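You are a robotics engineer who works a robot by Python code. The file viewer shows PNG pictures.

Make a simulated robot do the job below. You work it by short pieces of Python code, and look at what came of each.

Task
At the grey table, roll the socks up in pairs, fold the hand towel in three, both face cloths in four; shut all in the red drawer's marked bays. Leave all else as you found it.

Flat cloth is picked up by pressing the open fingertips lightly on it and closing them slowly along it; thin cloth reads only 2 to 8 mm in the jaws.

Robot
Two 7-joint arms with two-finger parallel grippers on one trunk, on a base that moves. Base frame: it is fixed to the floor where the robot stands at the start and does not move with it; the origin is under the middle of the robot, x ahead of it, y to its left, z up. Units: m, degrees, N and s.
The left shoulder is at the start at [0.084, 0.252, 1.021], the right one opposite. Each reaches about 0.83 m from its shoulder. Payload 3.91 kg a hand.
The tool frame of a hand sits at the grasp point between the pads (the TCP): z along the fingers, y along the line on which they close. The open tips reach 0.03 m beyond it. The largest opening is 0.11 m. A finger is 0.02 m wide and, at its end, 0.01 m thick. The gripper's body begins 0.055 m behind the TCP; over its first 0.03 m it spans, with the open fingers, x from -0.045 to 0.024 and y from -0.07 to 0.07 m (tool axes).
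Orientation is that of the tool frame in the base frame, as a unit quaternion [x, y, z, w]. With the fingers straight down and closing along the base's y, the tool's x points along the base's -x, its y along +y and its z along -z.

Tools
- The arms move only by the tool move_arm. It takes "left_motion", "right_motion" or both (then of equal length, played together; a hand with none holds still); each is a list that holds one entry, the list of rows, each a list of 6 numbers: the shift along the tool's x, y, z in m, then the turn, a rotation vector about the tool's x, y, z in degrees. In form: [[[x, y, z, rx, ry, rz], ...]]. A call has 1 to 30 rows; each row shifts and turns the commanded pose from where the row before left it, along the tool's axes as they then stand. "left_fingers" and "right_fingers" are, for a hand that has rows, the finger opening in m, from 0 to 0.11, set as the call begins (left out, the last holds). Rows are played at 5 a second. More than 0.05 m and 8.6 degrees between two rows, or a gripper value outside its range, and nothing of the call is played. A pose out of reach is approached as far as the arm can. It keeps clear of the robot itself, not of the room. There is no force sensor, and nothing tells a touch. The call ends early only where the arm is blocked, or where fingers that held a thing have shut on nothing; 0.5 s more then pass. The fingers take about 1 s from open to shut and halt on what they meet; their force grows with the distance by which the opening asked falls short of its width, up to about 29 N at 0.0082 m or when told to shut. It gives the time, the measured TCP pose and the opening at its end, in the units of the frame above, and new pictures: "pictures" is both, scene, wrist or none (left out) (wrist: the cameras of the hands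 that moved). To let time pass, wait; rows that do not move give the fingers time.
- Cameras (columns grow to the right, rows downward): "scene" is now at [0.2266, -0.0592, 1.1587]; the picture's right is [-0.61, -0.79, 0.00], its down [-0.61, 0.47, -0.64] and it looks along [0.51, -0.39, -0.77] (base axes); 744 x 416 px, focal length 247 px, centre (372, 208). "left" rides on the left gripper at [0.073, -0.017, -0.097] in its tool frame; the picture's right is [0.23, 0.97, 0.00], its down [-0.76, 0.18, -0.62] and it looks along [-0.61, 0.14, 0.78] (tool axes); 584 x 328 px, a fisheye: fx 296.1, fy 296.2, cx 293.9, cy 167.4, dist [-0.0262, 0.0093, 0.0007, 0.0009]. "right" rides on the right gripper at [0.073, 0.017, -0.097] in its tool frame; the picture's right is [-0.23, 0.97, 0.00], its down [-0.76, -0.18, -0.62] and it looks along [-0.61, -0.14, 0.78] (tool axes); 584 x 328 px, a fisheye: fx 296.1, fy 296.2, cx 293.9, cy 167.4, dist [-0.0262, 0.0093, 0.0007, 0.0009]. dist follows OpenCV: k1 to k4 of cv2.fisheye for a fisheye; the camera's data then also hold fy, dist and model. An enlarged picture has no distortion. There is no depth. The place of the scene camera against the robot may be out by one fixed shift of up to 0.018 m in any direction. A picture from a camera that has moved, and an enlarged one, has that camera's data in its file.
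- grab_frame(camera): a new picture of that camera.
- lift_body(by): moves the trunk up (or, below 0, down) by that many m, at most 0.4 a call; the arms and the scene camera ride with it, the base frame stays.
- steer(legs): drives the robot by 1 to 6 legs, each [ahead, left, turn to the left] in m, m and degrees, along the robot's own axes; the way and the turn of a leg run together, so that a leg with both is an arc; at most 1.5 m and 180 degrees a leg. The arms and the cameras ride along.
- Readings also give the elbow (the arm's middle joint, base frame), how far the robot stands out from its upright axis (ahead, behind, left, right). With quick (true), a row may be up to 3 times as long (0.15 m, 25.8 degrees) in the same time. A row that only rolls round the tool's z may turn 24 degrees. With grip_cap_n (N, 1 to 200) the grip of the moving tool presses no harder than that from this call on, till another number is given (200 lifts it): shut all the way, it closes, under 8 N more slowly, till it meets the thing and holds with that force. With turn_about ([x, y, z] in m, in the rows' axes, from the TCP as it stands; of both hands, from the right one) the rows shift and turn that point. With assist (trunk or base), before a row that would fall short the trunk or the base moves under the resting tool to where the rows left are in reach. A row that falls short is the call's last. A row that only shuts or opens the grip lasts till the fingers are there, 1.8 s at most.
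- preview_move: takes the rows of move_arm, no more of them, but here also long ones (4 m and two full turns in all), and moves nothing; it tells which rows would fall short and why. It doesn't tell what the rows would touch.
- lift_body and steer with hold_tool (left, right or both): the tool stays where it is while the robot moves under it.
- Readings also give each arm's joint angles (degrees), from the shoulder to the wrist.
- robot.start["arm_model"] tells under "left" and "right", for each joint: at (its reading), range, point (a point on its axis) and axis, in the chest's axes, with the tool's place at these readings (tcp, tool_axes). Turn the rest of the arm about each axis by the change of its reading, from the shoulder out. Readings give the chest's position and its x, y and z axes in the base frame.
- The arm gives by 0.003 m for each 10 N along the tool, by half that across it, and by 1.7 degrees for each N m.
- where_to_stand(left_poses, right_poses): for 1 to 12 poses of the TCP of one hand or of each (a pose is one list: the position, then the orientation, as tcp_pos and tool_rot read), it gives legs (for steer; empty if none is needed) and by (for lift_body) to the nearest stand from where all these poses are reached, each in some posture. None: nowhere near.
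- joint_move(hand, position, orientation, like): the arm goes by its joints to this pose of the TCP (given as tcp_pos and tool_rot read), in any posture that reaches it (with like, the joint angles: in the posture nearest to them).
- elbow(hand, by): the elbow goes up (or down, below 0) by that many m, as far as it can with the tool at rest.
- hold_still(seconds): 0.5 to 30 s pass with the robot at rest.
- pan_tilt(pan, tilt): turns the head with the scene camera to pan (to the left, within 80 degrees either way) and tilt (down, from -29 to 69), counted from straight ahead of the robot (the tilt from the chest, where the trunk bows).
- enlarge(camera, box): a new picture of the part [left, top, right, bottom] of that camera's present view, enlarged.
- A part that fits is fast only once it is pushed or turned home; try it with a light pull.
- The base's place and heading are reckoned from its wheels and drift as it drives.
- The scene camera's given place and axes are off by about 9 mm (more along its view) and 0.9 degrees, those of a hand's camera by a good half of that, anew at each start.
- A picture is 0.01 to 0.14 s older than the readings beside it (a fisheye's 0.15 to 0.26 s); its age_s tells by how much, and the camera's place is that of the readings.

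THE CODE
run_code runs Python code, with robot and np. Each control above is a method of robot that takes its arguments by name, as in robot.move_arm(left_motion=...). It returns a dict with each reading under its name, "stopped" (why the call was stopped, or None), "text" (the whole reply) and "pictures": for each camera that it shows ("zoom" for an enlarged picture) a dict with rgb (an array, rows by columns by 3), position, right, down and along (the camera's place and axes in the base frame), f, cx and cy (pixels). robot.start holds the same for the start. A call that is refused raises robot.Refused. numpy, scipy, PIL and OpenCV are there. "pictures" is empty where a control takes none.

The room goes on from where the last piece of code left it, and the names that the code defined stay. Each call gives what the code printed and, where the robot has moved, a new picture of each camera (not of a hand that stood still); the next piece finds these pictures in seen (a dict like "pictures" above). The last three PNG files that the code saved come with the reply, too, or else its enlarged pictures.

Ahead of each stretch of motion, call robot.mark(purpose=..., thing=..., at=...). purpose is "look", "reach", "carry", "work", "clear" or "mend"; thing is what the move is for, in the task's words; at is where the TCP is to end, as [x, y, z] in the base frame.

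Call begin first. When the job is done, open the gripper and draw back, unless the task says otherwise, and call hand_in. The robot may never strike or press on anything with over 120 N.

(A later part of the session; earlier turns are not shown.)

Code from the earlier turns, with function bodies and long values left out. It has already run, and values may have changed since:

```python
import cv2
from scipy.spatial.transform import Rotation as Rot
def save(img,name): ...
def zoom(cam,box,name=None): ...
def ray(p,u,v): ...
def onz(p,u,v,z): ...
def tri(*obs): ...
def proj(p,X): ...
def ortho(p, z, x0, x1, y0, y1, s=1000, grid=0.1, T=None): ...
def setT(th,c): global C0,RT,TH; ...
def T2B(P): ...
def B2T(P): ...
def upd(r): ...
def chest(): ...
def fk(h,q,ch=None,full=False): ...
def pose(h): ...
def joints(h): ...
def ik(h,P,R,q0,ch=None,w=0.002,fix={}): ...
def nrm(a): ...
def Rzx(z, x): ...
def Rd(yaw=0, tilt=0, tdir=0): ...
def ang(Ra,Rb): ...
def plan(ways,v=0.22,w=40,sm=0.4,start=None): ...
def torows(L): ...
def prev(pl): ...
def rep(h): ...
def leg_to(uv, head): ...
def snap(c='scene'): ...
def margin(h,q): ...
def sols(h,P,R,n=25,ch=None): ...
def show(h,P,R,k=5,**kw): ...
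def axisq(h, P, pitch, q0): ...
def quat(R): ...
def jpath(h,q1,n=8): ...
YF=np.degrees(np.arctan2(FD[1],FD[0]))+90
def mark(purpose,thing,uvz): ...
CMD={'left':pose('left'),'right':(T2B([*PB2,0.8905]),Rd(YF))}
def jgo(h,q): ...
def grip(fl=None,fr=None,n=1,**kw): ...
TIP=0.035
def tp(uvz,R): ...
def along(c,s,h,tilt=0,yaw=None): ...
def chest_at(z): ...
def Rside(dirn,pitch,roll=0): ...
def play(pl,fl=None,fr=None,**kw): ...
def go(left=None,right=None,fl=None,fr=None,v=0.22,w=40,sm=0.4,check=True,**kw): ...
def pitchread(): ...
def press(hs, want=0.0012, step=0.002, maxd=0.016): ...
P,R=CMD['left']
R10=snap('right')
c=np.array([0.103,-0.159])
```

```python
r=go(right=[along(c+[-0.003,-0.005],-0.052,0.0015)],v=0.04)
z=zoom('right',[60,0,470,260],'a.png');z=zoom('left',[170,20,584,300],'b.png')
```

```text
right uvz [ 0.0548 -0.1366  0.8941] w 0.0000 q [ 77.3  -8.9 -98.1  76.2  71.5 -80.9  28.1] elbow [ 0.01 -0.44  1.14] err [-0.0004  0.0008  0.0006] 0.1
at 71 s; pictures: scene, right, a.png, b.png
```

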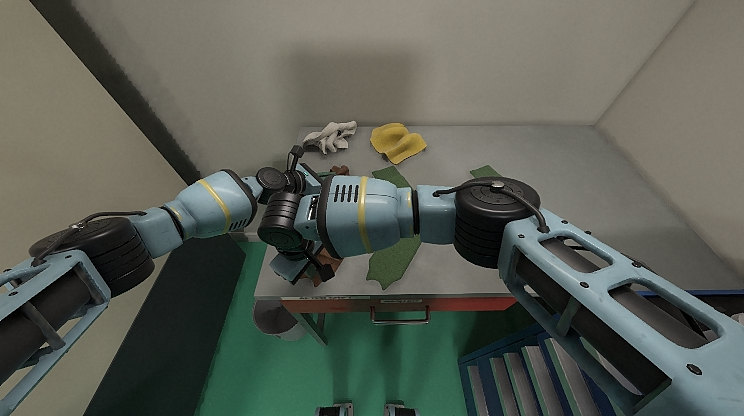

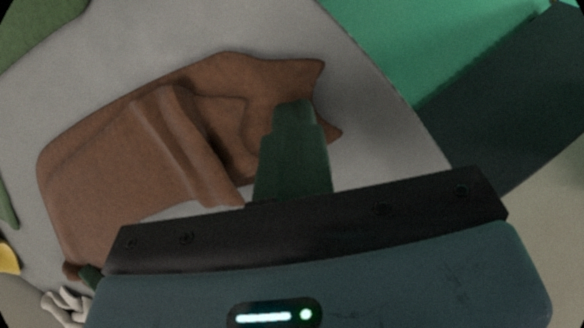

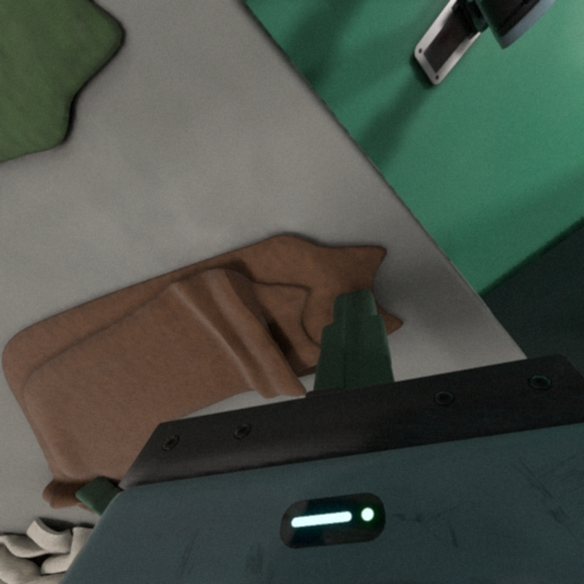

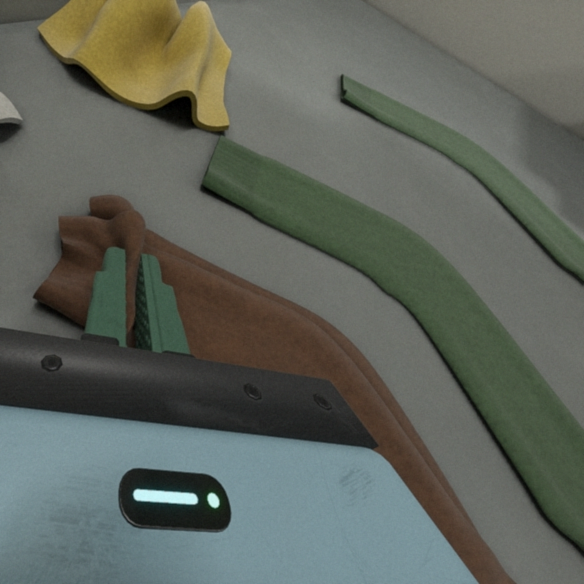

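```python
for p,pt in [([0.34,-0.15,0.95],22),([0.30,-0.175,0.95],22),([0.25,-0.19,0.95],25),([0.20,-0.10,0.95],28),([0.15,-0.13,0.95],30),([0.2,-0.1,0.95],38)]:
    x,e=axisq('left',T2B(p),pt,[70,30,-90,80]);P,R,pts=fk('left',list(x)+[0,0,0],full=True);zz=RT.T@R[:,2]
    print(p,pt,x.round(1),round(e,3),'alpha',round(np.degrees(np.arctan2(zz[1],zz[0])),1),'elbow',B2T(pts[3]).round(2))
RA=Rd(YF,35,45)
show('right',*tp([0.085,-0.152,0.865],RA))
```

```text
[0.34, -0.15, 0.95] 22 [ 75.   33.3 -95.1  72.6] 0.0 alpha -43.4 elbow [-0.01  0.14  1.14]
[0.3, -0.175, 0.95] 22 [ 74.9  35.4 -96.5  80.2] 0.0 alpha -49.6 elbow [-0.02  0.15  1.14]
[0.25, -0.19, 0.95] 25 [  80.1   38.1 -104.6   89.2] 0.0 alpha -56.8 elbow [-0.02  0.17  1.17]
[0.2, -0.1, 0.95] 28 [  82.3   53.9 -108.9  102.2] 0.0 alpha -54.8 elbow [-0.07  0.24  1.19]
[0.15, -0.13, 0.95] 30 [  87.7   53.2 -116.7  109.1] 0.0 alpha -63.1 elbow [-0.07  0.24  1.21]
[0.2, -0.1, 0.95] 38 [ 102.2   46.3 -131.6  102.2] 0.0 alpha -57.2 elbow [-0.04  0.21  1.26]
   [ 55.  11. -84. 103.  24. -71.  31.] m 34 elbow [-0.04 -0.55  1.04]
   [  79.    8. -109.  103.   32.  -58.   56.] m 31 elbow [ 0.02 -0.54  1.14]
   [ 38.   6. -66. 103.  16. -77.  13.] m 29 elbow [-0.11 -0.53  0.98]
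   [ 25.  -2. -52. 103.   7. -80.  -4.] m 21 elbow [-0.17 -0.48  0.95]
   [  80.    7. -110.  103. -147.   57. -123.] m 17 elbow [ 0.02 -0.53  1.15]
at 71 s; pictures: none, as the robot has not moved
```

```python
def wpose(p,pt,sig,h='left'):
    x,e=axisq(h,T2B(p),pt,[80,40,-100,85]);return fk(h,list(x)+[sig/2,0,sig/2])
def wind_ways(keys,step=60):
    # keys: (uvz,pitch,sigma); split so that no leg turns more than step
    out=[wpose(*keys[0])]
    for a,b in zip(keys[:-1],keys[1:]):
        n=max(1,int(np.ceil(abs(b[2]-a[2])/step)))
        for s in np.arange(1,n+1)/n:
            out.append(wpose(np.array(a[0])*(1-s)+np.array(b[0])*s,a[1]*(1-s)+b[1]*s,a[2]*(1-s)+b[2]*s))
    return out
mark('clear','brown socks (toes)',[0.06,-0.165,0.92])
r=go(right=[along([0.055,-0.137],0,0.025),tp([0.075,-0.15,0.895],RA)],v=0.1)
keys=[([0.325,-0.158,0.925],24,225),([0.305,-0.168,0.95],22,170),([0.272,-0.18,0.95],24,10)]
pl=plan({'left':wind_ways(keys)},v=0.06,w=42,sm=0.4,start=CMD);print(len(pl['left']),prev(pl)['text'])
# how far can it go on?
L=pl['left'];
print(robot.preview_move(left_motion=[torows(L[::3]+[L[-1]])+[[0,0,0,0,0,24]]*18])['text'])
```

```text
right uvz [ 0.0604 -0.1636  0.9239] w 0.0000 q [  76.     9.5 -101.5  107.6   33.5  -65.1   50.9] elbow [ 0.02 -0.54  1.13] err [-0.0004  0.0006  0.0002] 0.3
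34 every row is in reach
left hand would fall short: row 27, 28, 29, 30 (row 27: joint 5, 7 at its end (1 is at the shoulder); short by 0.002 m and 12.0 degrees; another posture of the arm reaches the last pose; with assist the robot looks for a place from which the rows are in reach)
at 73 s; pictures: scene, right
```

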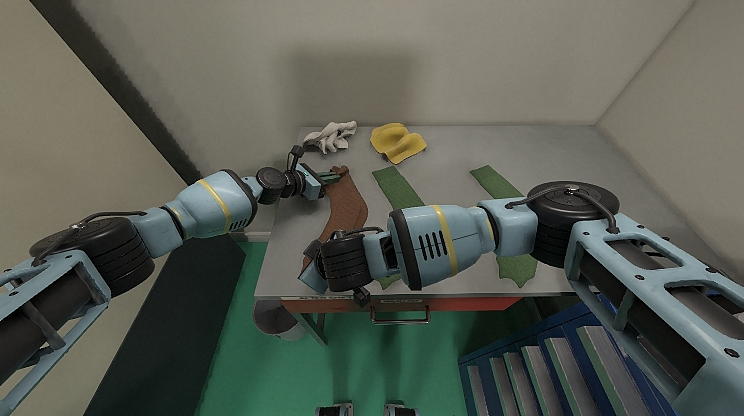

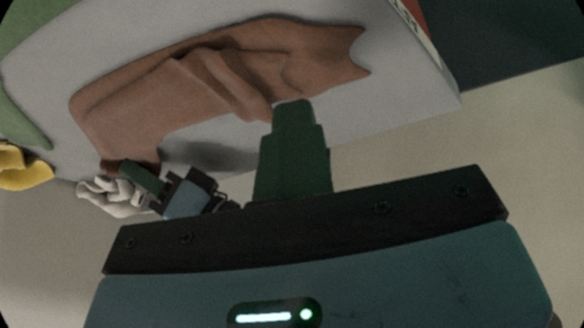

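```python
keys=[([0.325,-0.158,0.925],24,222),([0.305,-0.168,0.95],22,170),([0.277,-0.178,0.95],23.5,38)]
pl=plan({'left':wind_ways(keys)},v=0.07,w=42,sm=0.4,start=CMD);print(len(pl['left']))
mark('work','roll up the brown socks',[0.277,-0.178,0.95])
r=play(pl)
z=zoom('scene',[280,140,420,270],'a.png');z=zoom('left',[130,0,470,240],'b.png');z=zoom('right',[30,20,330,230],'c.png')
```

```text
30
left uvz [ 0.277  -0.1779  0.9502] w 0.0070 q [ 76.5  37.3 -99.6  84.8  29.4  -0.5   8.1] elbow [-0.02  0.16  1.15] err [-0.      0.0001  0.0002] 0.4
at 80 s; pictures: scene, left, a.png, b.png, c.png
```

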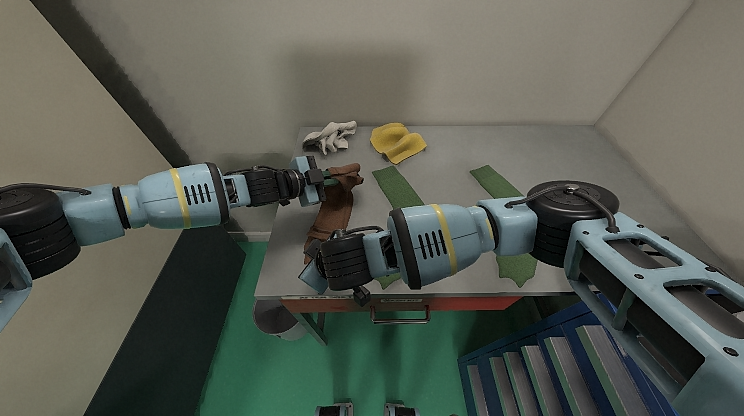

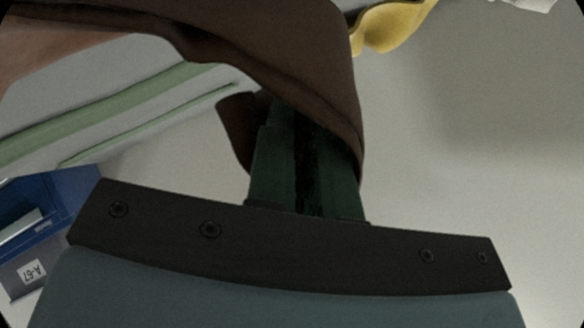

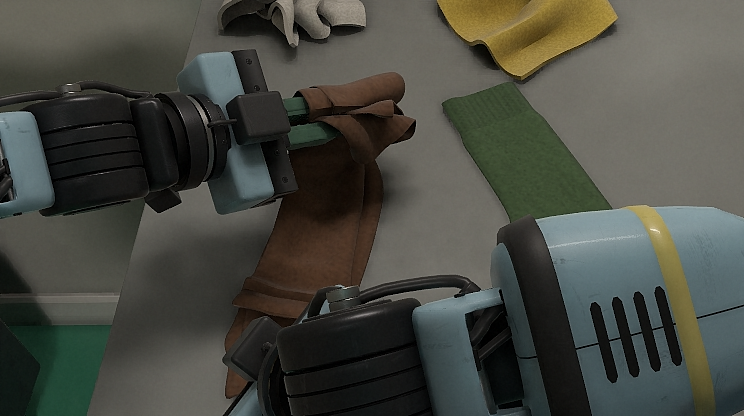

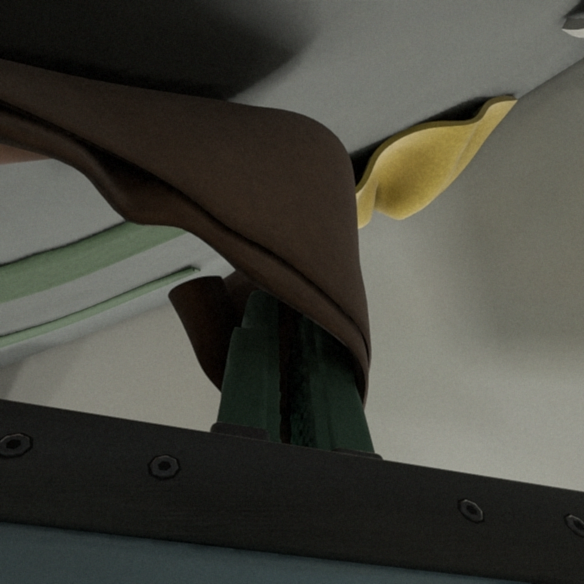

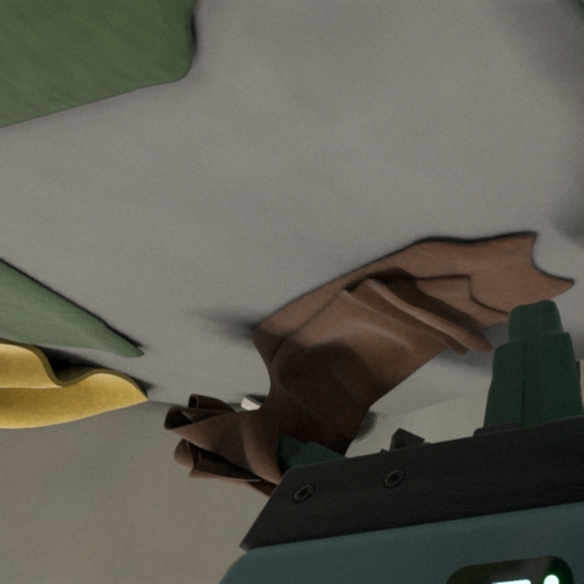

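```python
def overlay(p,hs=('left','right'),pts=None):
    im=p['rgb'].copy()
    for h in hs:
        P,R=pose(h)
        a=proj(p,[P+R@np.array([0,0,z]) for z in(-0.055,-0.025,0.005,0.035,0.065)])
        for i,(u,v) in enumerate(a):cv2.circle(im,(int(u),int(v)),3,(255,255,0) if i!=3 else (255,0,0),-1)
    if pts is not None:
        for u,v in proj(p,T2B(pts)):cv2.circle(im,(int(u),int(v)),3,(0,255,255),-1)
    return im
z=zoom('scene',[295,145,385,235]);save(overlay(z,('left',)),'a.png')
zr=zoom('right',[30,20,330,230]);save(overlay(zr,('left',)),'b.png')
save(ortho(zr,0.858,0.0,0.34,-0.32,-0.02,s=2000,grid=0.02,T=T2B),'c.png')
```

```text
at 80 s; pictures: a.png, b.png, c.png
```

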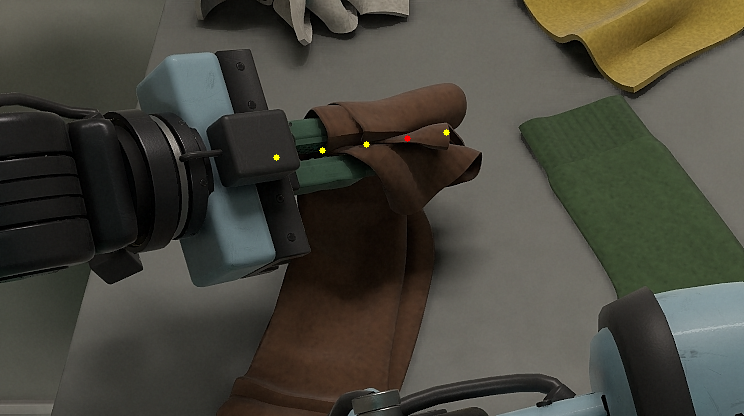

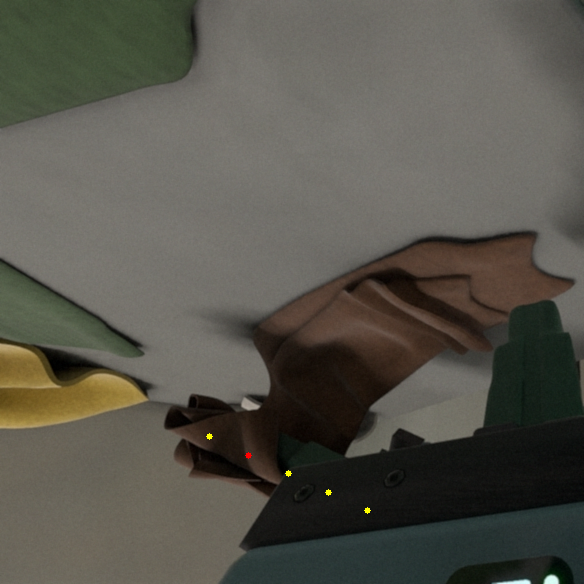

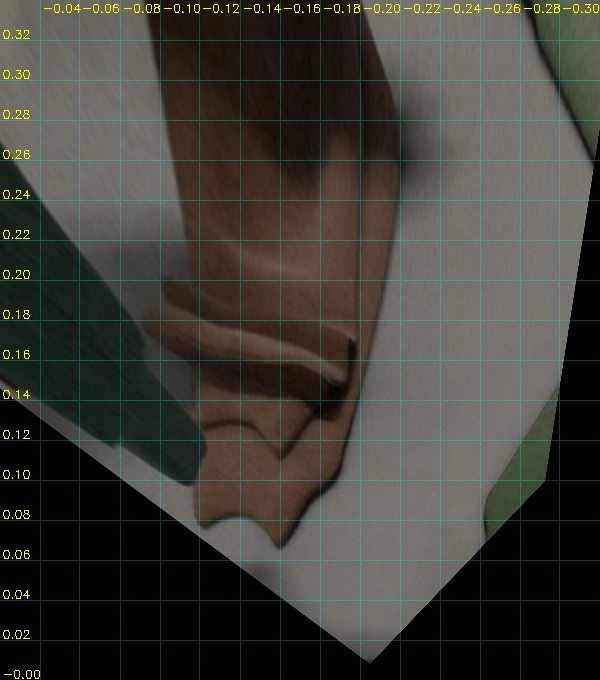

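```python
mark('work','roll up the brown socks (guide the toes)',[0.11,-0.2,0.89])
r=go(right=[tp([0.103,-0.131,0.88],RA),tp([0.103,-0.131,0.8635],RA)],v=[0.08,0.04])
press('right')
hz=B2T(CMD['right'][0]+TIP*RA[:,2])[2];print(hz)
r=go(left=[wpose([0.277,-0.15,0.95],24,30),wpose([0.275,-0.125,0.95],25,20)],right=[tp([0.11,-0.162,hz],RA),tp([0.125,-0.19,hz],RA)],v=0.05)
z=zoom('scene',[280,140,420,270],'a.png');z=zoom('left',[130,0,470,240],'b.png');z=zoom('right',[30,20,380,230],'c.png')
```

```text
right uvz [ 0.0892 -0.1447  0.8923] w 0.0000 q [  73.3    5.9 -102.    96.3   33.7  -58.8   46.7] elbow [ 0.01 -0.52  1.12] err [0.0004 0.0005 0.0001] 0.2
{'right': (np.float64(0.8922), np.float64(0.0001))} pitch 7.267
{'right': (np.float64(0.8902), np.float64(0.0013))} pitch 7.256
0.8615
left uvz [ 0.2744 -0.1253  0.9496] w 0.0070 q [  77.5   43.7 -101.    87.8   20.2   -0.2   -0.8] elbow [-0.04  0.19  1.16] err [-0.0006 -0.0003 -0.0004] 0.3
right uvz [ 0.1104 -0.2032  0.8918] w 0.0000 q [  75.2   15.4 -102.7  101.2   34.9  -54.6   43.9] elbow [ 0.01 -0.58  1.13] err [-0.0004  0.001   0.0016] 0.4
at 85 s; pictures: scene, right, left, a.png, b.png, c.png
```

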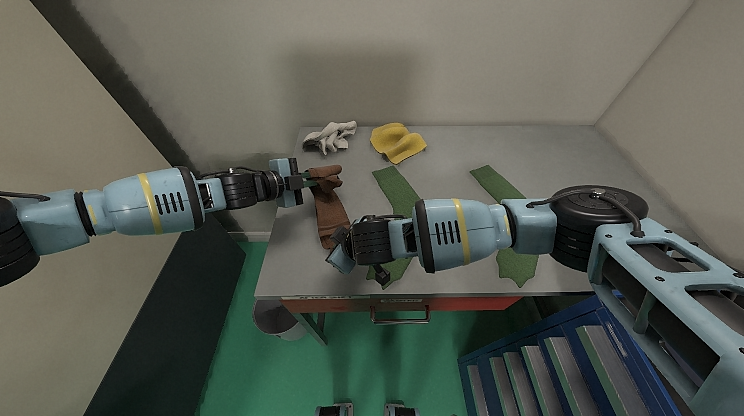

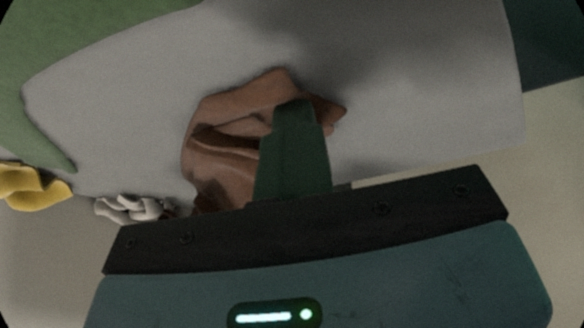

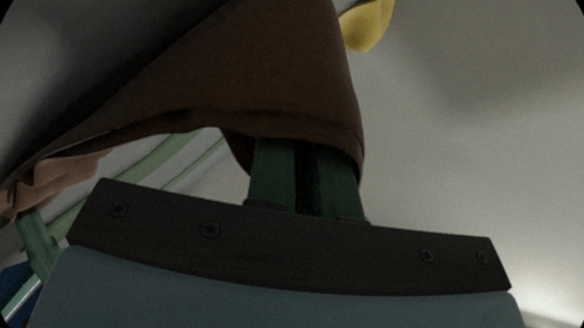

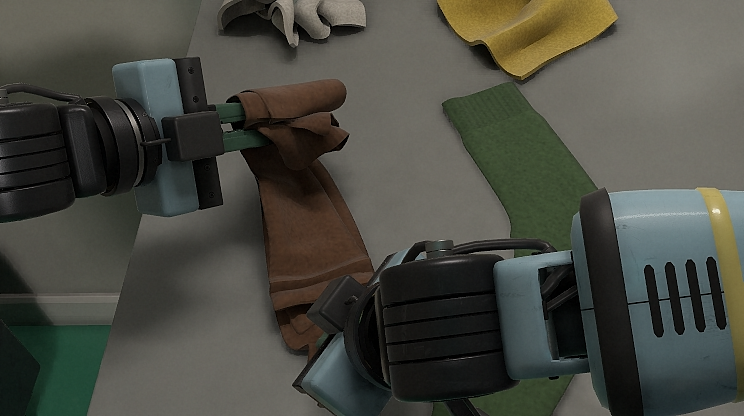

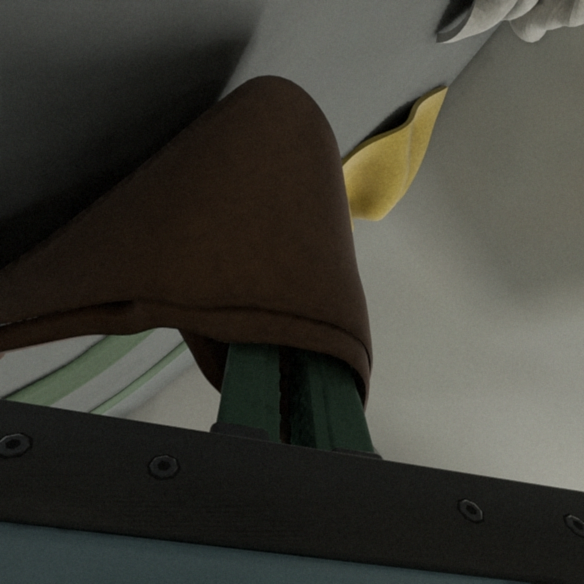

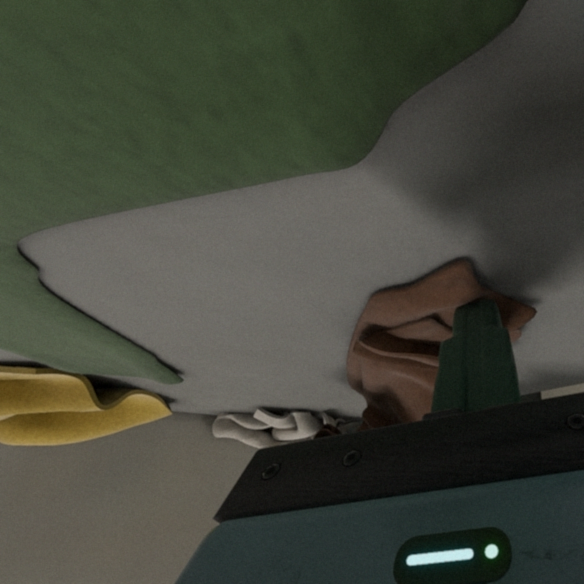

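```python
keys=[([0.275,-0.125,0.95],25,20),([0.25,-0.14,0.95],25,-140)]
wl=wind_ways(keys,40)[1:]
wr=[tp([0.125+0.022*s,-0.19+0.012*s,hz+0.0005],RA) for s in np.arange(1,len(wl)+1)/len(wl)]
mark('work','roll up the brown socks',[0.25,-0.14,0.95])
r=go(left=wl,right=wr,v=0.06,w=42)
z=zoom('scene',[290,150,400,250],'a.png');z=zoom('left',[130,0,470,240],'b.png');z=zoom('right',[100,20,400,230],'c.png')
```

```text
left uvz [ 0.2499 -0.1404  0.9494] w 0.0067 q [  78.3   44.4 -102.9   91.8  -60.6   -0.3  -79.5] elbow [-0.04  0.2   1.17] err [-0.0002 -0.0005 -0.0005] 0.3
right uvz [ 0.1335 -0.1921  0.8916] w 0.0000 q [  75.9   12.8 -102.    95.4   38.1  -52.4   40.6] elbow [ 0.01 -0.56  1.13] err [0.0007 0.0001 0.0009] 0.2
at 90 s; pictures: scene, right, left, a.png, b.png, c.png
```

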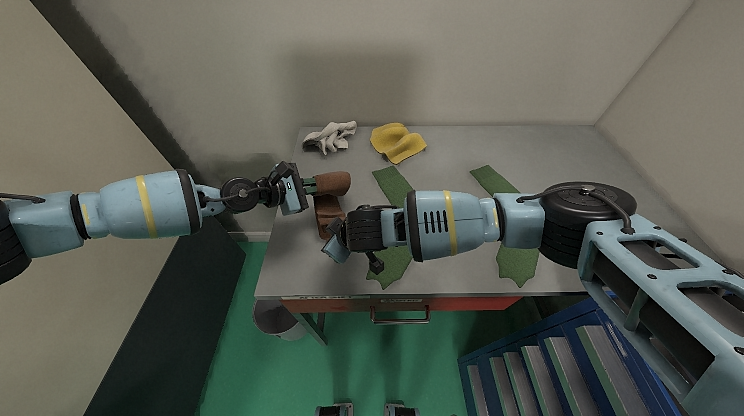

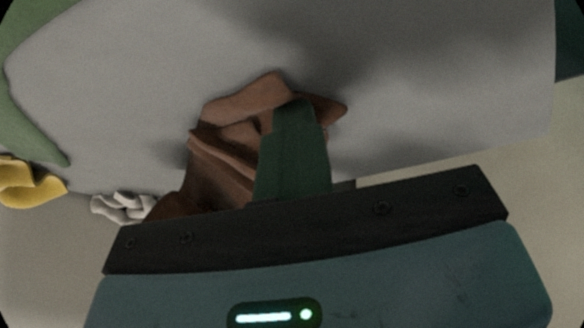

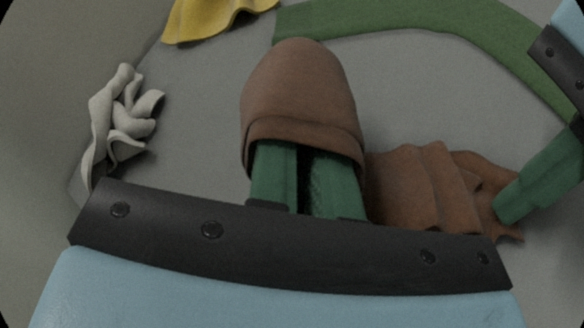

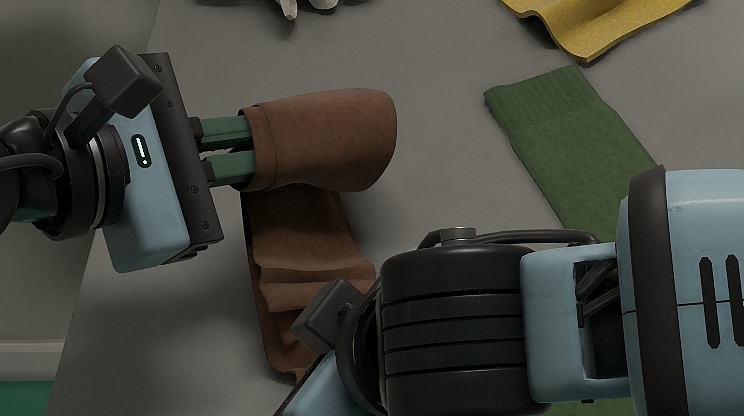

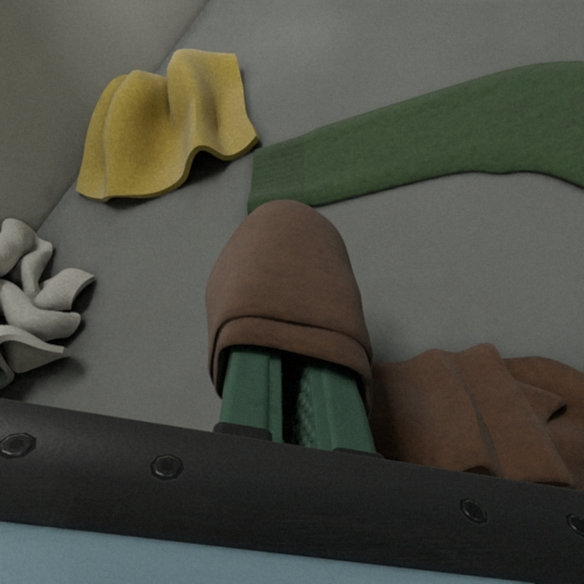

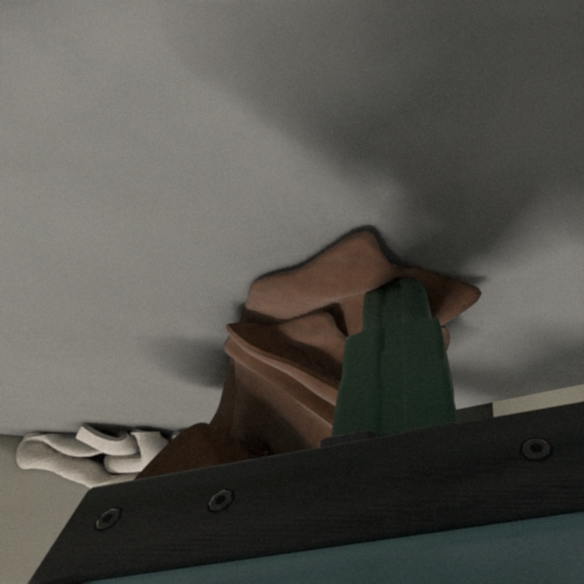

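```python
Pw,Rw=wpose([0.13,-0.19,1.0],18,-330);zw=RT.T@Rw[:,2];print(zw,np.degrees(np.arctan2(zw[1],zw[0])))
def Rclamp(zw,lean):
    x=nrm(zw);zt=nrm(np.array([0,0,-1.])-x*(x@[0,0,-1.]));zt=Rot.from_rotvec(x*np.radians(lean)).apply(zt);return Rzx(zt,x)
for ln in(-20,0,60):
    Rc=Rclamp(zw,ln);print(ln,RT.T@Rc[:,2]);show('right',Pw+0.058*Rw[:,2]-0.01*Rc[:,2],Rc,k=3)
Rc=Rclamp(zw,-15);endp=Pw+0.058*Rw[:,2]
wait=(endp-0.07*Rc[:,2]+0.06*Rw[:,2],Rc);print(B2T(wait[0]))
keys=[([0.25,-0.14,0.95],25,-140),([0.252,-0.14,0.965],24,-180),([0.235,-0.145,1.0],21,-240),([0.13,-0.19,1.0],18,-330)]
wl=[wpose(*k) for k in keys[1:]]
wr=[tp([0.12,-0.22,0.90],RA),tp([0.11,-0.33,0.99],Rd(85,15,60)),wait]
pl=plan({'left':wl,'right':wr},v=0.12,w=42,start=CMD);print(len(pl['left']),prev(pl)['text'])
```

```text
[ 0.3684 -0.8768 -0.3091] -67.2076873025996
-20 [-0.4278  0.1353 -0.8937]
   [  94.    1. -104.   57.  120.  -85.  -65.] m 24 elbow [ 0.04 -0.5   1.23]
   [ 82.   2. -81.  57.  98. -97. -61.] m 18 elbow [ 0.03 -0.5   1.18]
   [  76.   -0.  -67.   57.   85. -105.  -61.] m 10 elbow [ 0.02 -0.49  1.15]
0 [-0.1197  0.285  -0.951 ]
   [ 83.  14. -84.  82. -91.  78. 133.] m 37 elbow [ 0.03 -0.57  1.18]
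   [ 81.  14. -82.  82.  87. -79. -47.] m 36 elbow [ 0.03 -0.57  1.17]
   [ 104.   10. -115.   82.  115.  -56.  -52.] m 32 elbow [ 0.04 -0.55  1.28]
60 [ 0.7385  0.478  -0.4755]
   [ 69.  27. -94. 116.   1. -60.   7.] m 28 elbow [-0.02 -0.64  1.11]
   [ 40.  21. -62. 116.   2. -61. -27.] m 28 elbow [-0.11 -0.61  1.  ]
   [  93.   20. -120.  116.    0.  -60.   35.] m 27 elbow [ 0.03 -0.61  1.22]
[ 0.1983 -0.3057  1.0278]
26 left hand would fall short: row 18, 19, 20, 21, 22, 23, 24 (row 18: joint 3, 7 at its end (1 is at the shoulder); short by 0.007 m and 5.0 degrees; another posture of the arm reaches the last pose; with assist the robot looks for a place from which the rows are in reach)
at 90 s; pictures: scene
```

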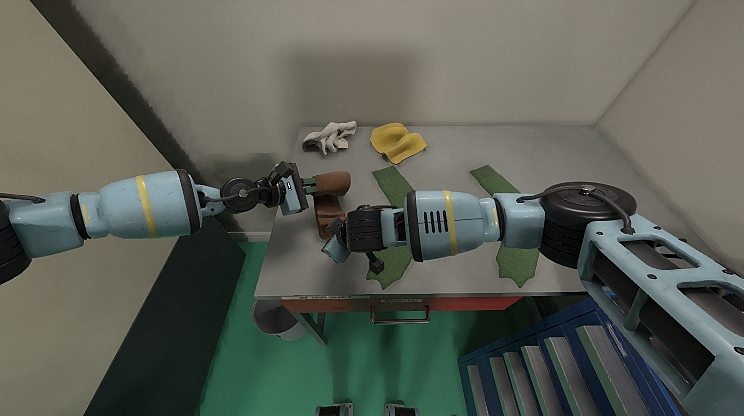

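```python
def merge(pl):
    n=max(len(L) for L in pl.values());return {h:L+[L[-1]]*(n-len(L)) for h,L in pl.items()}
keys=[([0.25,-0.14,0.95],25,-140),([0.252,-0.14,0.965],24,-180),([0.235,-0.145,1.0],21,-245),([0.19,-0.165,1.0],19,-328),([0.13,-0.19,1.0],18,-329)]
wl=wind_ways(keys[:4],9)[1:]+[wpose([0.17,-0.173,1.0],18.7,-328.3),wpose([0.15,-0.182,1.0],18.3,-328.6),wpose(*keys[4])]
pl=merge({**plan({'left':wl},v=0.12,w=42,start=CMD),**plan({'right':wr},v=0.12,w=42,start=CMD)});print(len(pl['left']),prev(pl)['text'])
```

```text
28 every row is in reach
at 90 s; pictures: scene
```

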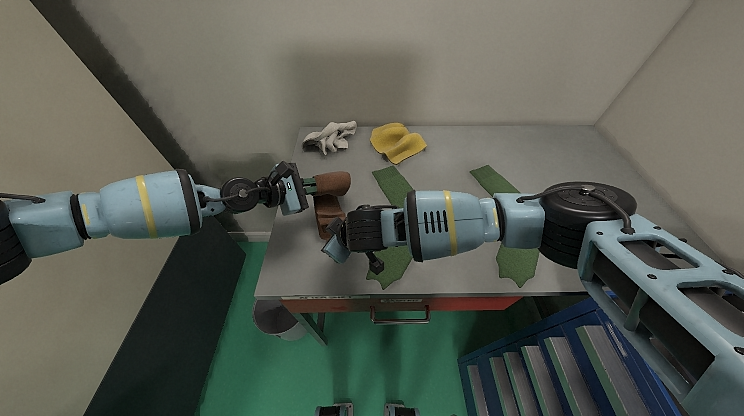

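```python
mark('work','roll up the brown socks',[0.13,-0.19,1.0])
r=play(pl)
z=zoom('scene',[300,160,440,280],'a.png');z=zoom('left',[130,0,470,240],'b.png');z=zoom('right',[150,0,450,230],'c.png')
```

```text
left uvz [ 0.129  -0.1898  0.9997] w 0.0056 q [  73.5   52.4  -98.   114.  -157.3    0.4 -172. ] elbow [-0.08  0.23  1.16] err [-0.001   0.0002 -0.0003] 0.2
right uvz [ 0.1994 -0.3048  1.0286] w 0.0000 q [ 94.3   9.8 -95.8  58.5 113.1 -89.6 -68.3] elbow [ 0.04 -0.55  1.24] err [0.0011 0.0009 0.0008] 0.2
at 96 s; pictures: scene, right, left, a.png, b.png, c.png
```

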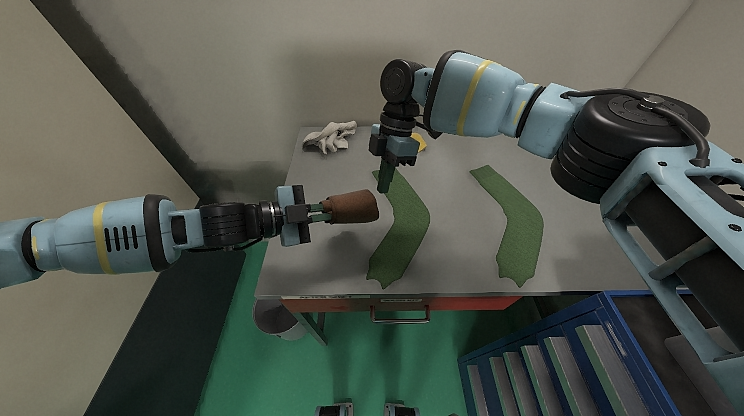

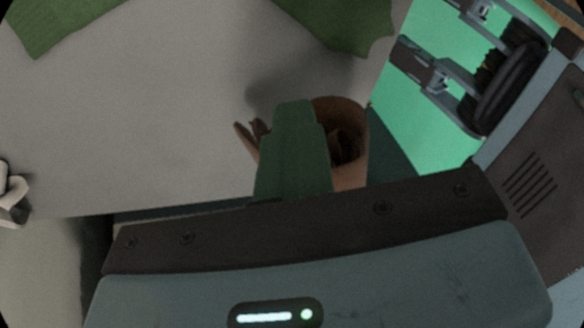

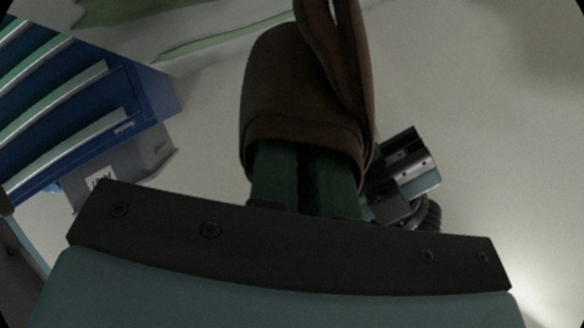

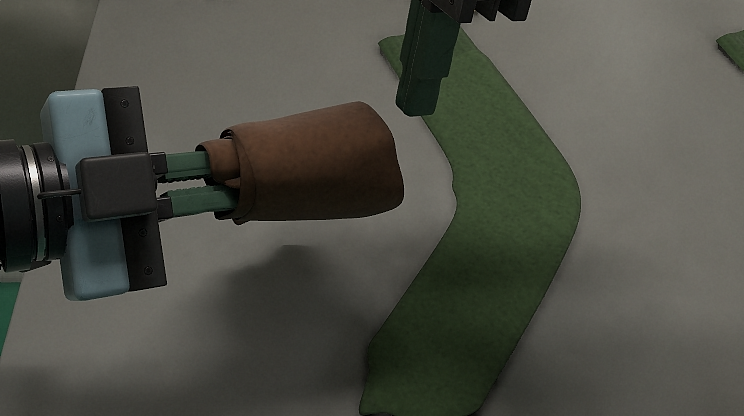

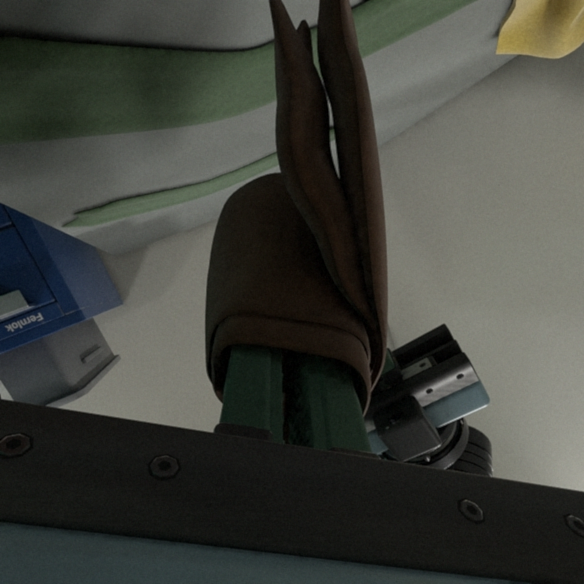

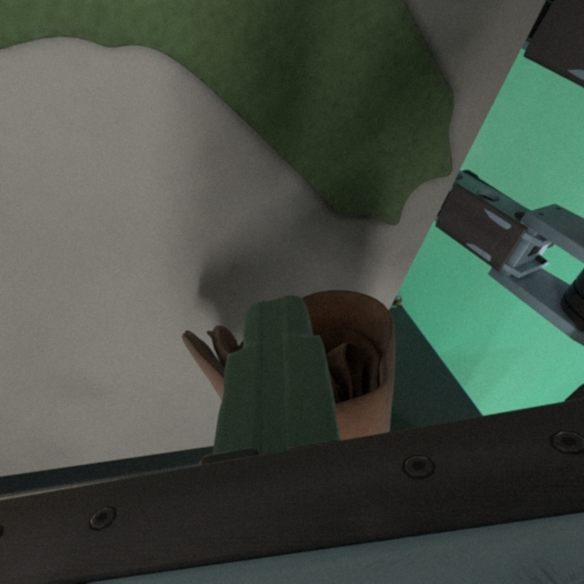

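```python
z=zoom('scene',[300,160,440,280]);save(overlay(z,('left',)),'a.png')
z=zoom('right',[200,50,420,230]);save(overlay(z,('left',)),'b.png')
```

```text
at 96 s; pictures: a.png, b.png
```

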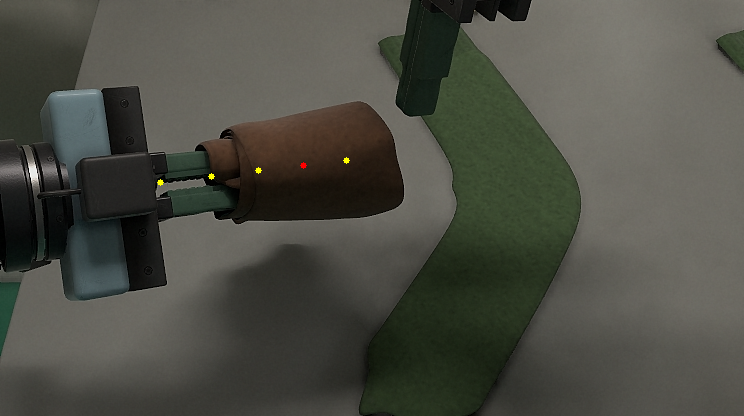

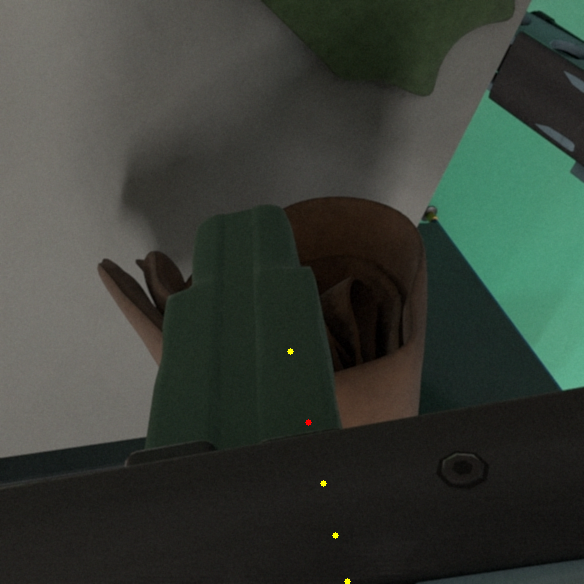

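```python
Pw,Rw=CMD['left'];zw=RT.T@Rw[:,2];Rc=Rclamp(zw,-15);endp=Pw+0.054*Rw[:,2]
mark('reach','rolled brown socks',B2T(endp))
r=go(right=[(endp-0.075*Rc[:,2]+0.015*Rw[:,2],Rc),(endp-0.008*Rc[:,2],Rc)],fr=0.095,v=[0.045,0.08],grip_cap_n=200)
z=zoom('scene',[300,160,440,280],'a.png');z=zoom('right',[150,0,450,230],'b.png')
```

```text
right uvz [ 0.1532 -0.2375  0.9911] w 0.0947 q [ 90.9   4.7 -97.1  64.  110.9 -82.9 -59.2] elbow [ 0.04 -0.52  1.22] err [0.0005 0.0013 0.0004] 0.1
at 99 s; pictures: scene, right, a.png, b.png
```

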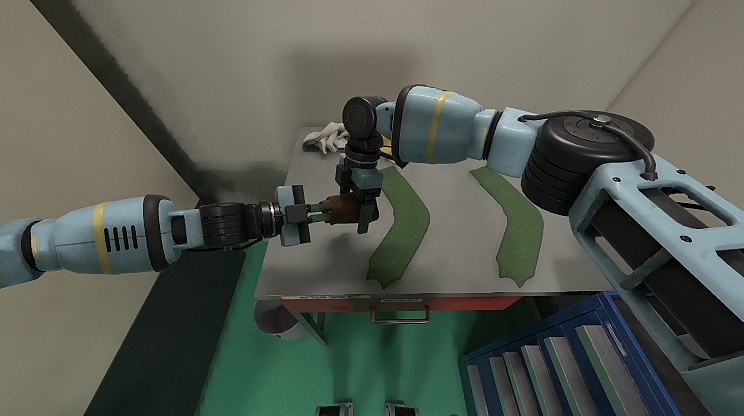

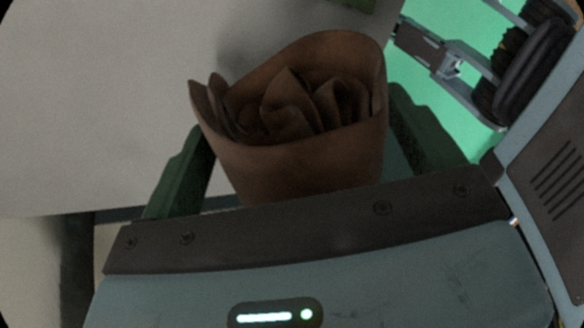

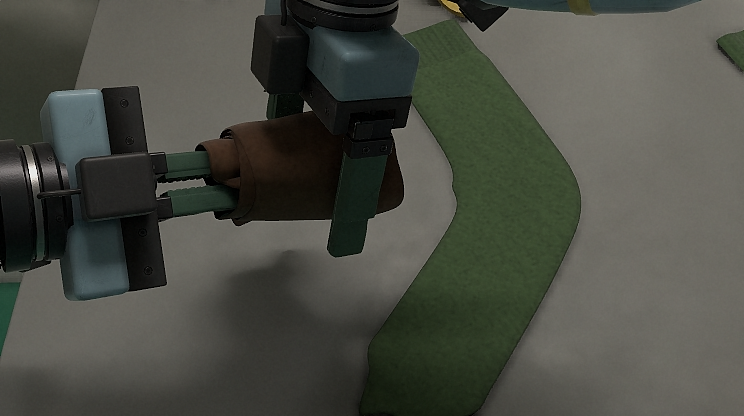

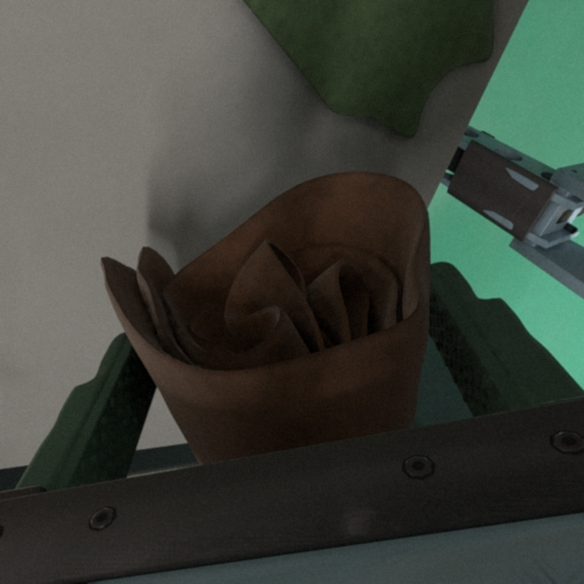

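```python
r=grip(fr=0.0,grip_cap_n=6)
z=zoom('right',[150,0,450,230],'a.png')
mark('clear','rolled brown socks (fingers out)',B2T(Pw-0.08*Rw[:,2]))
r=grip(fl=0.0115)
z=zoom('left',[130,0,470,240],'b.png');z=zoom('scene',[300,160,440,280],'c.png')
```

```text
right uvz [ 0.1529 -0.2385  0.9902] w 0.0322 q [ 90.8   4.9 -97.1  64.3 110.7 -82.8 -59.4] elbow [ 0.04 -0.52  1.22] t 104.4
left uvz [ 0.1294 -0.1891  0.9997] w 0.0113 q [  73.5   52.4  -97.9  114.1 -157.3    0.6 -171.9] elbow [-0.08  0.23  1.16] t 105.6
at 106 s; pictures: scene, right, left, a.png, b.png, c.png
```

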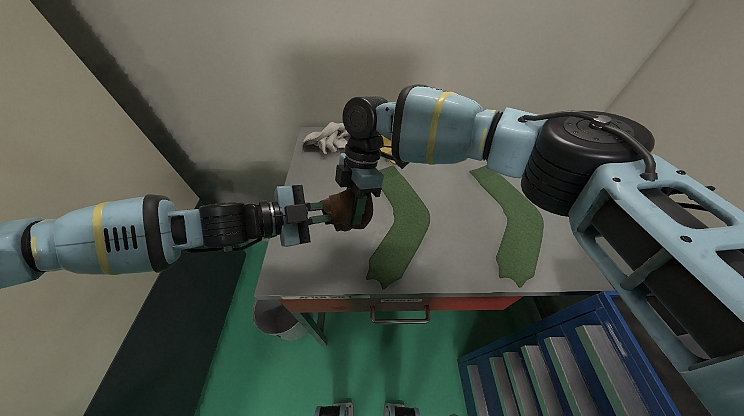

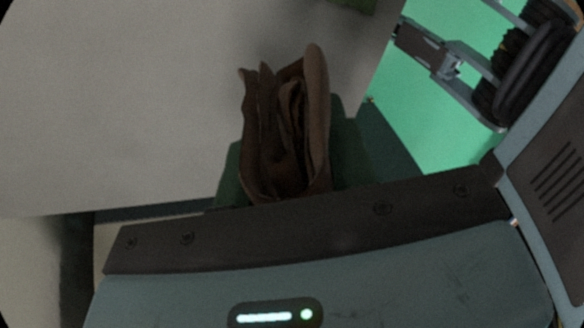

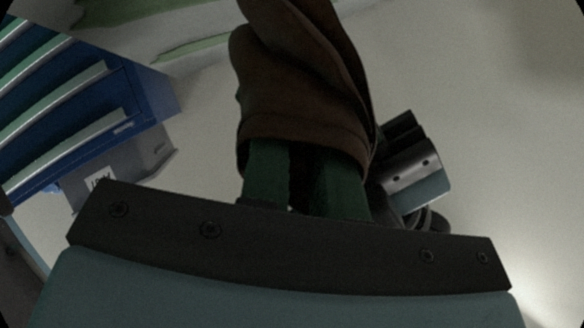

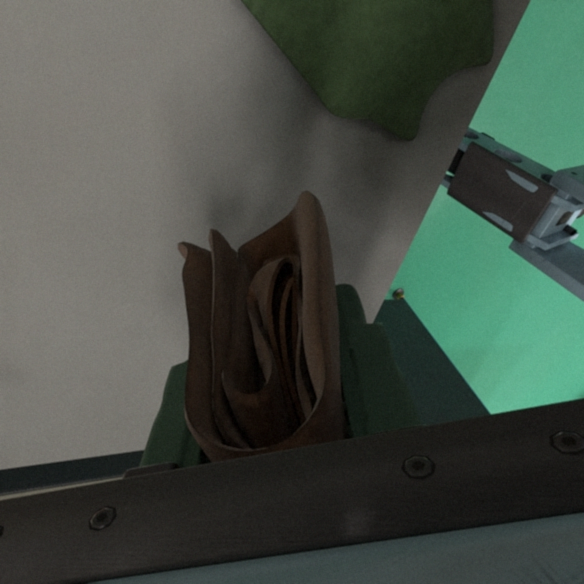

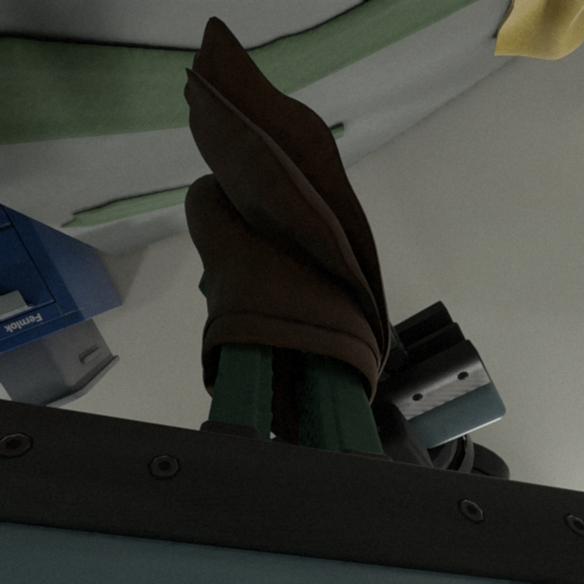

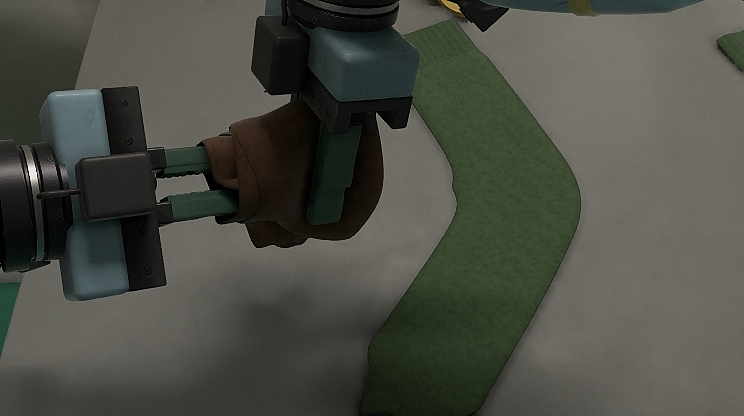

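```python
r=go(left=[(Pw-0.025*Rw[:,2],Rw)],v=0.03)
print(rep('right'))
z=zoom('right',[150,0,450,230],'a.png');z=zoom('left',[130,0,470,240],'b.png');z=zoom('scene',[290,160,430,280],'c.png')
```

```text
left uvz [ 0.1207 -0.1686  1.0076] w 0.0113 q [  75.8   56.5 -100.3  116.7 -157.1   -1.2 -171.6] elbow [-0.09  0.25  1.18] err [-0.0002 -0.0005 -0.0001] 0.4
right uvz [ 0.1536 -0.2374  0.9913] w 0.0170 q [ 90.8   4.7 -96.9  64.  110.7 -82.9 -59.5] elbow [ 0.04 -0.52  1.22]
at 108 s; pictures: scene, right, left, a.png, b.png, c.png
```

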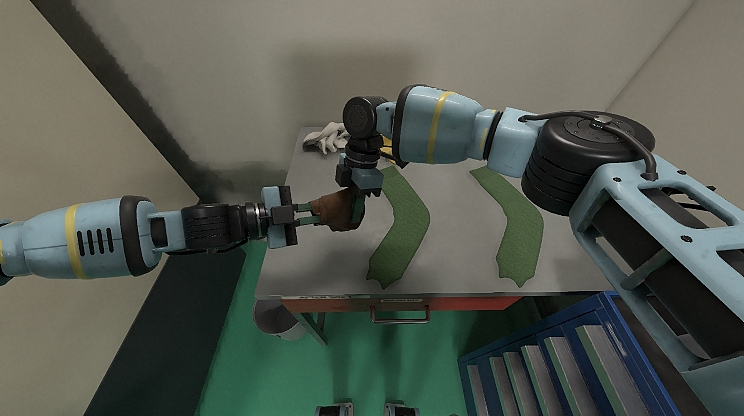

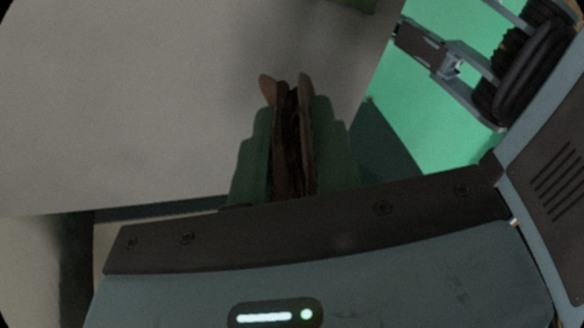

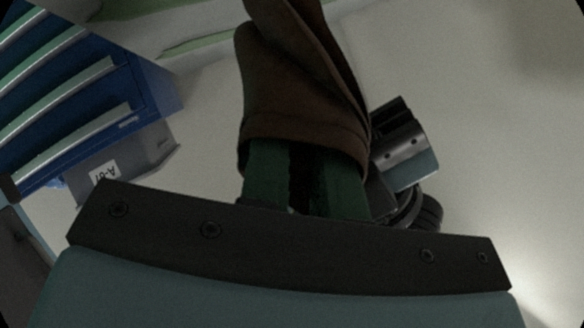

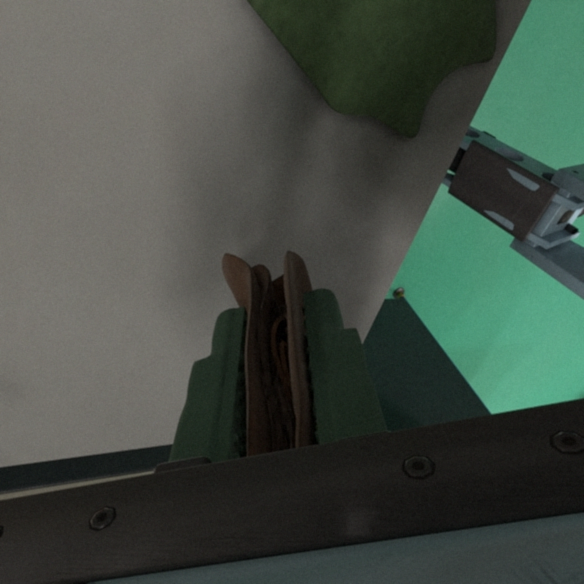

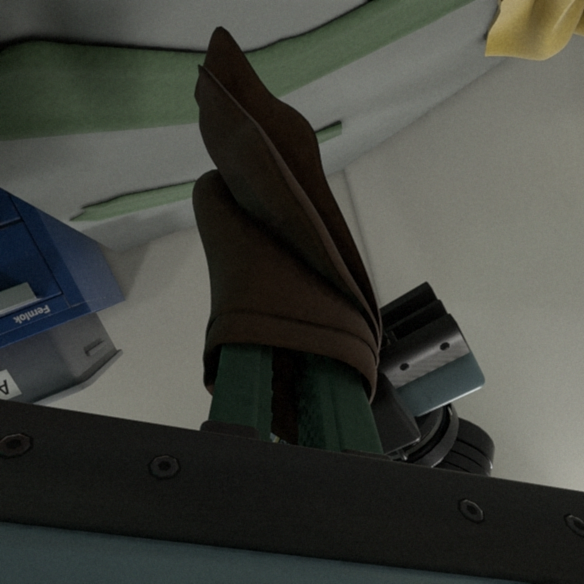

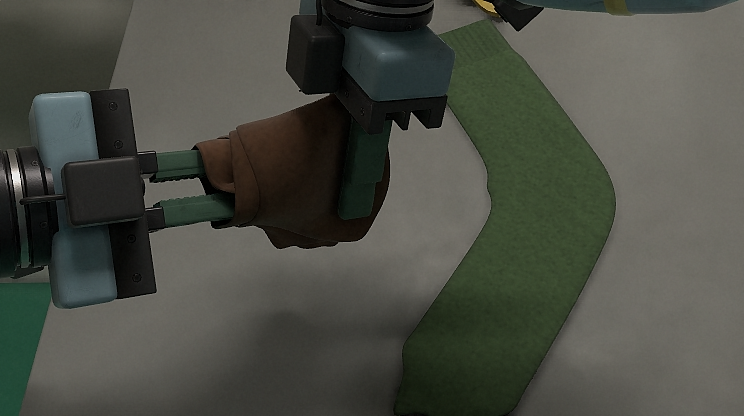

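```python
mark('mend','rolled brown socks (firmer grip)',B2T(endp-0.02*Rw[:,2]))
r=grip(fl=0.008,fr=0.042,grip_cap_n=200)
P,R=CMD['right']
r=go(right=[(P-0.021*Rw[:,2],R)],v=0.05)
r=grip(fr=0.0,grip_cap_n=20)
z=zoom('right',[150,0,450,230],'a.png');z=zoom('left',[130,0,470,240],'b.png');z=zoom('scene',[290,160,430,280],'c.png')
```

```text
left uvz [ 0.1207 -0.1675  1.0075] w 0.0072 q [  76.    56.6 -100.4  116.7 -157.1   -1.4 -171.6] elbow [-0.09  0.25  1.18] t 108.8
right uvz [ 0.1534 -0.2381  0.9911] w 0.0420 q [ 90.8   4.9 -96.9  64.2 110.7 -82.9 -59.4] elbow [ 0.04 -0.52  1.22] t 108.8
right uvz [ 0.146  -0.2193  0.9973] w 0.0421 q [ 92.    2.7 -97.9  64.1 112.1 -82.  -57.7] elbow [ 0.04 -0.5   1.22] err [0.001  0.001  0.0001] 0.4
right uvz [ 0.1448 -0.22    0.9975] w 0.0195 q [ 92.    2.9 -97.8  64.5 112.1 -82.  -57.7] elbow [ 0.04 -0.51  1.22] t 111.8
at 112 s; pictures: scene, right, left, a.png, b.png, c.png
```

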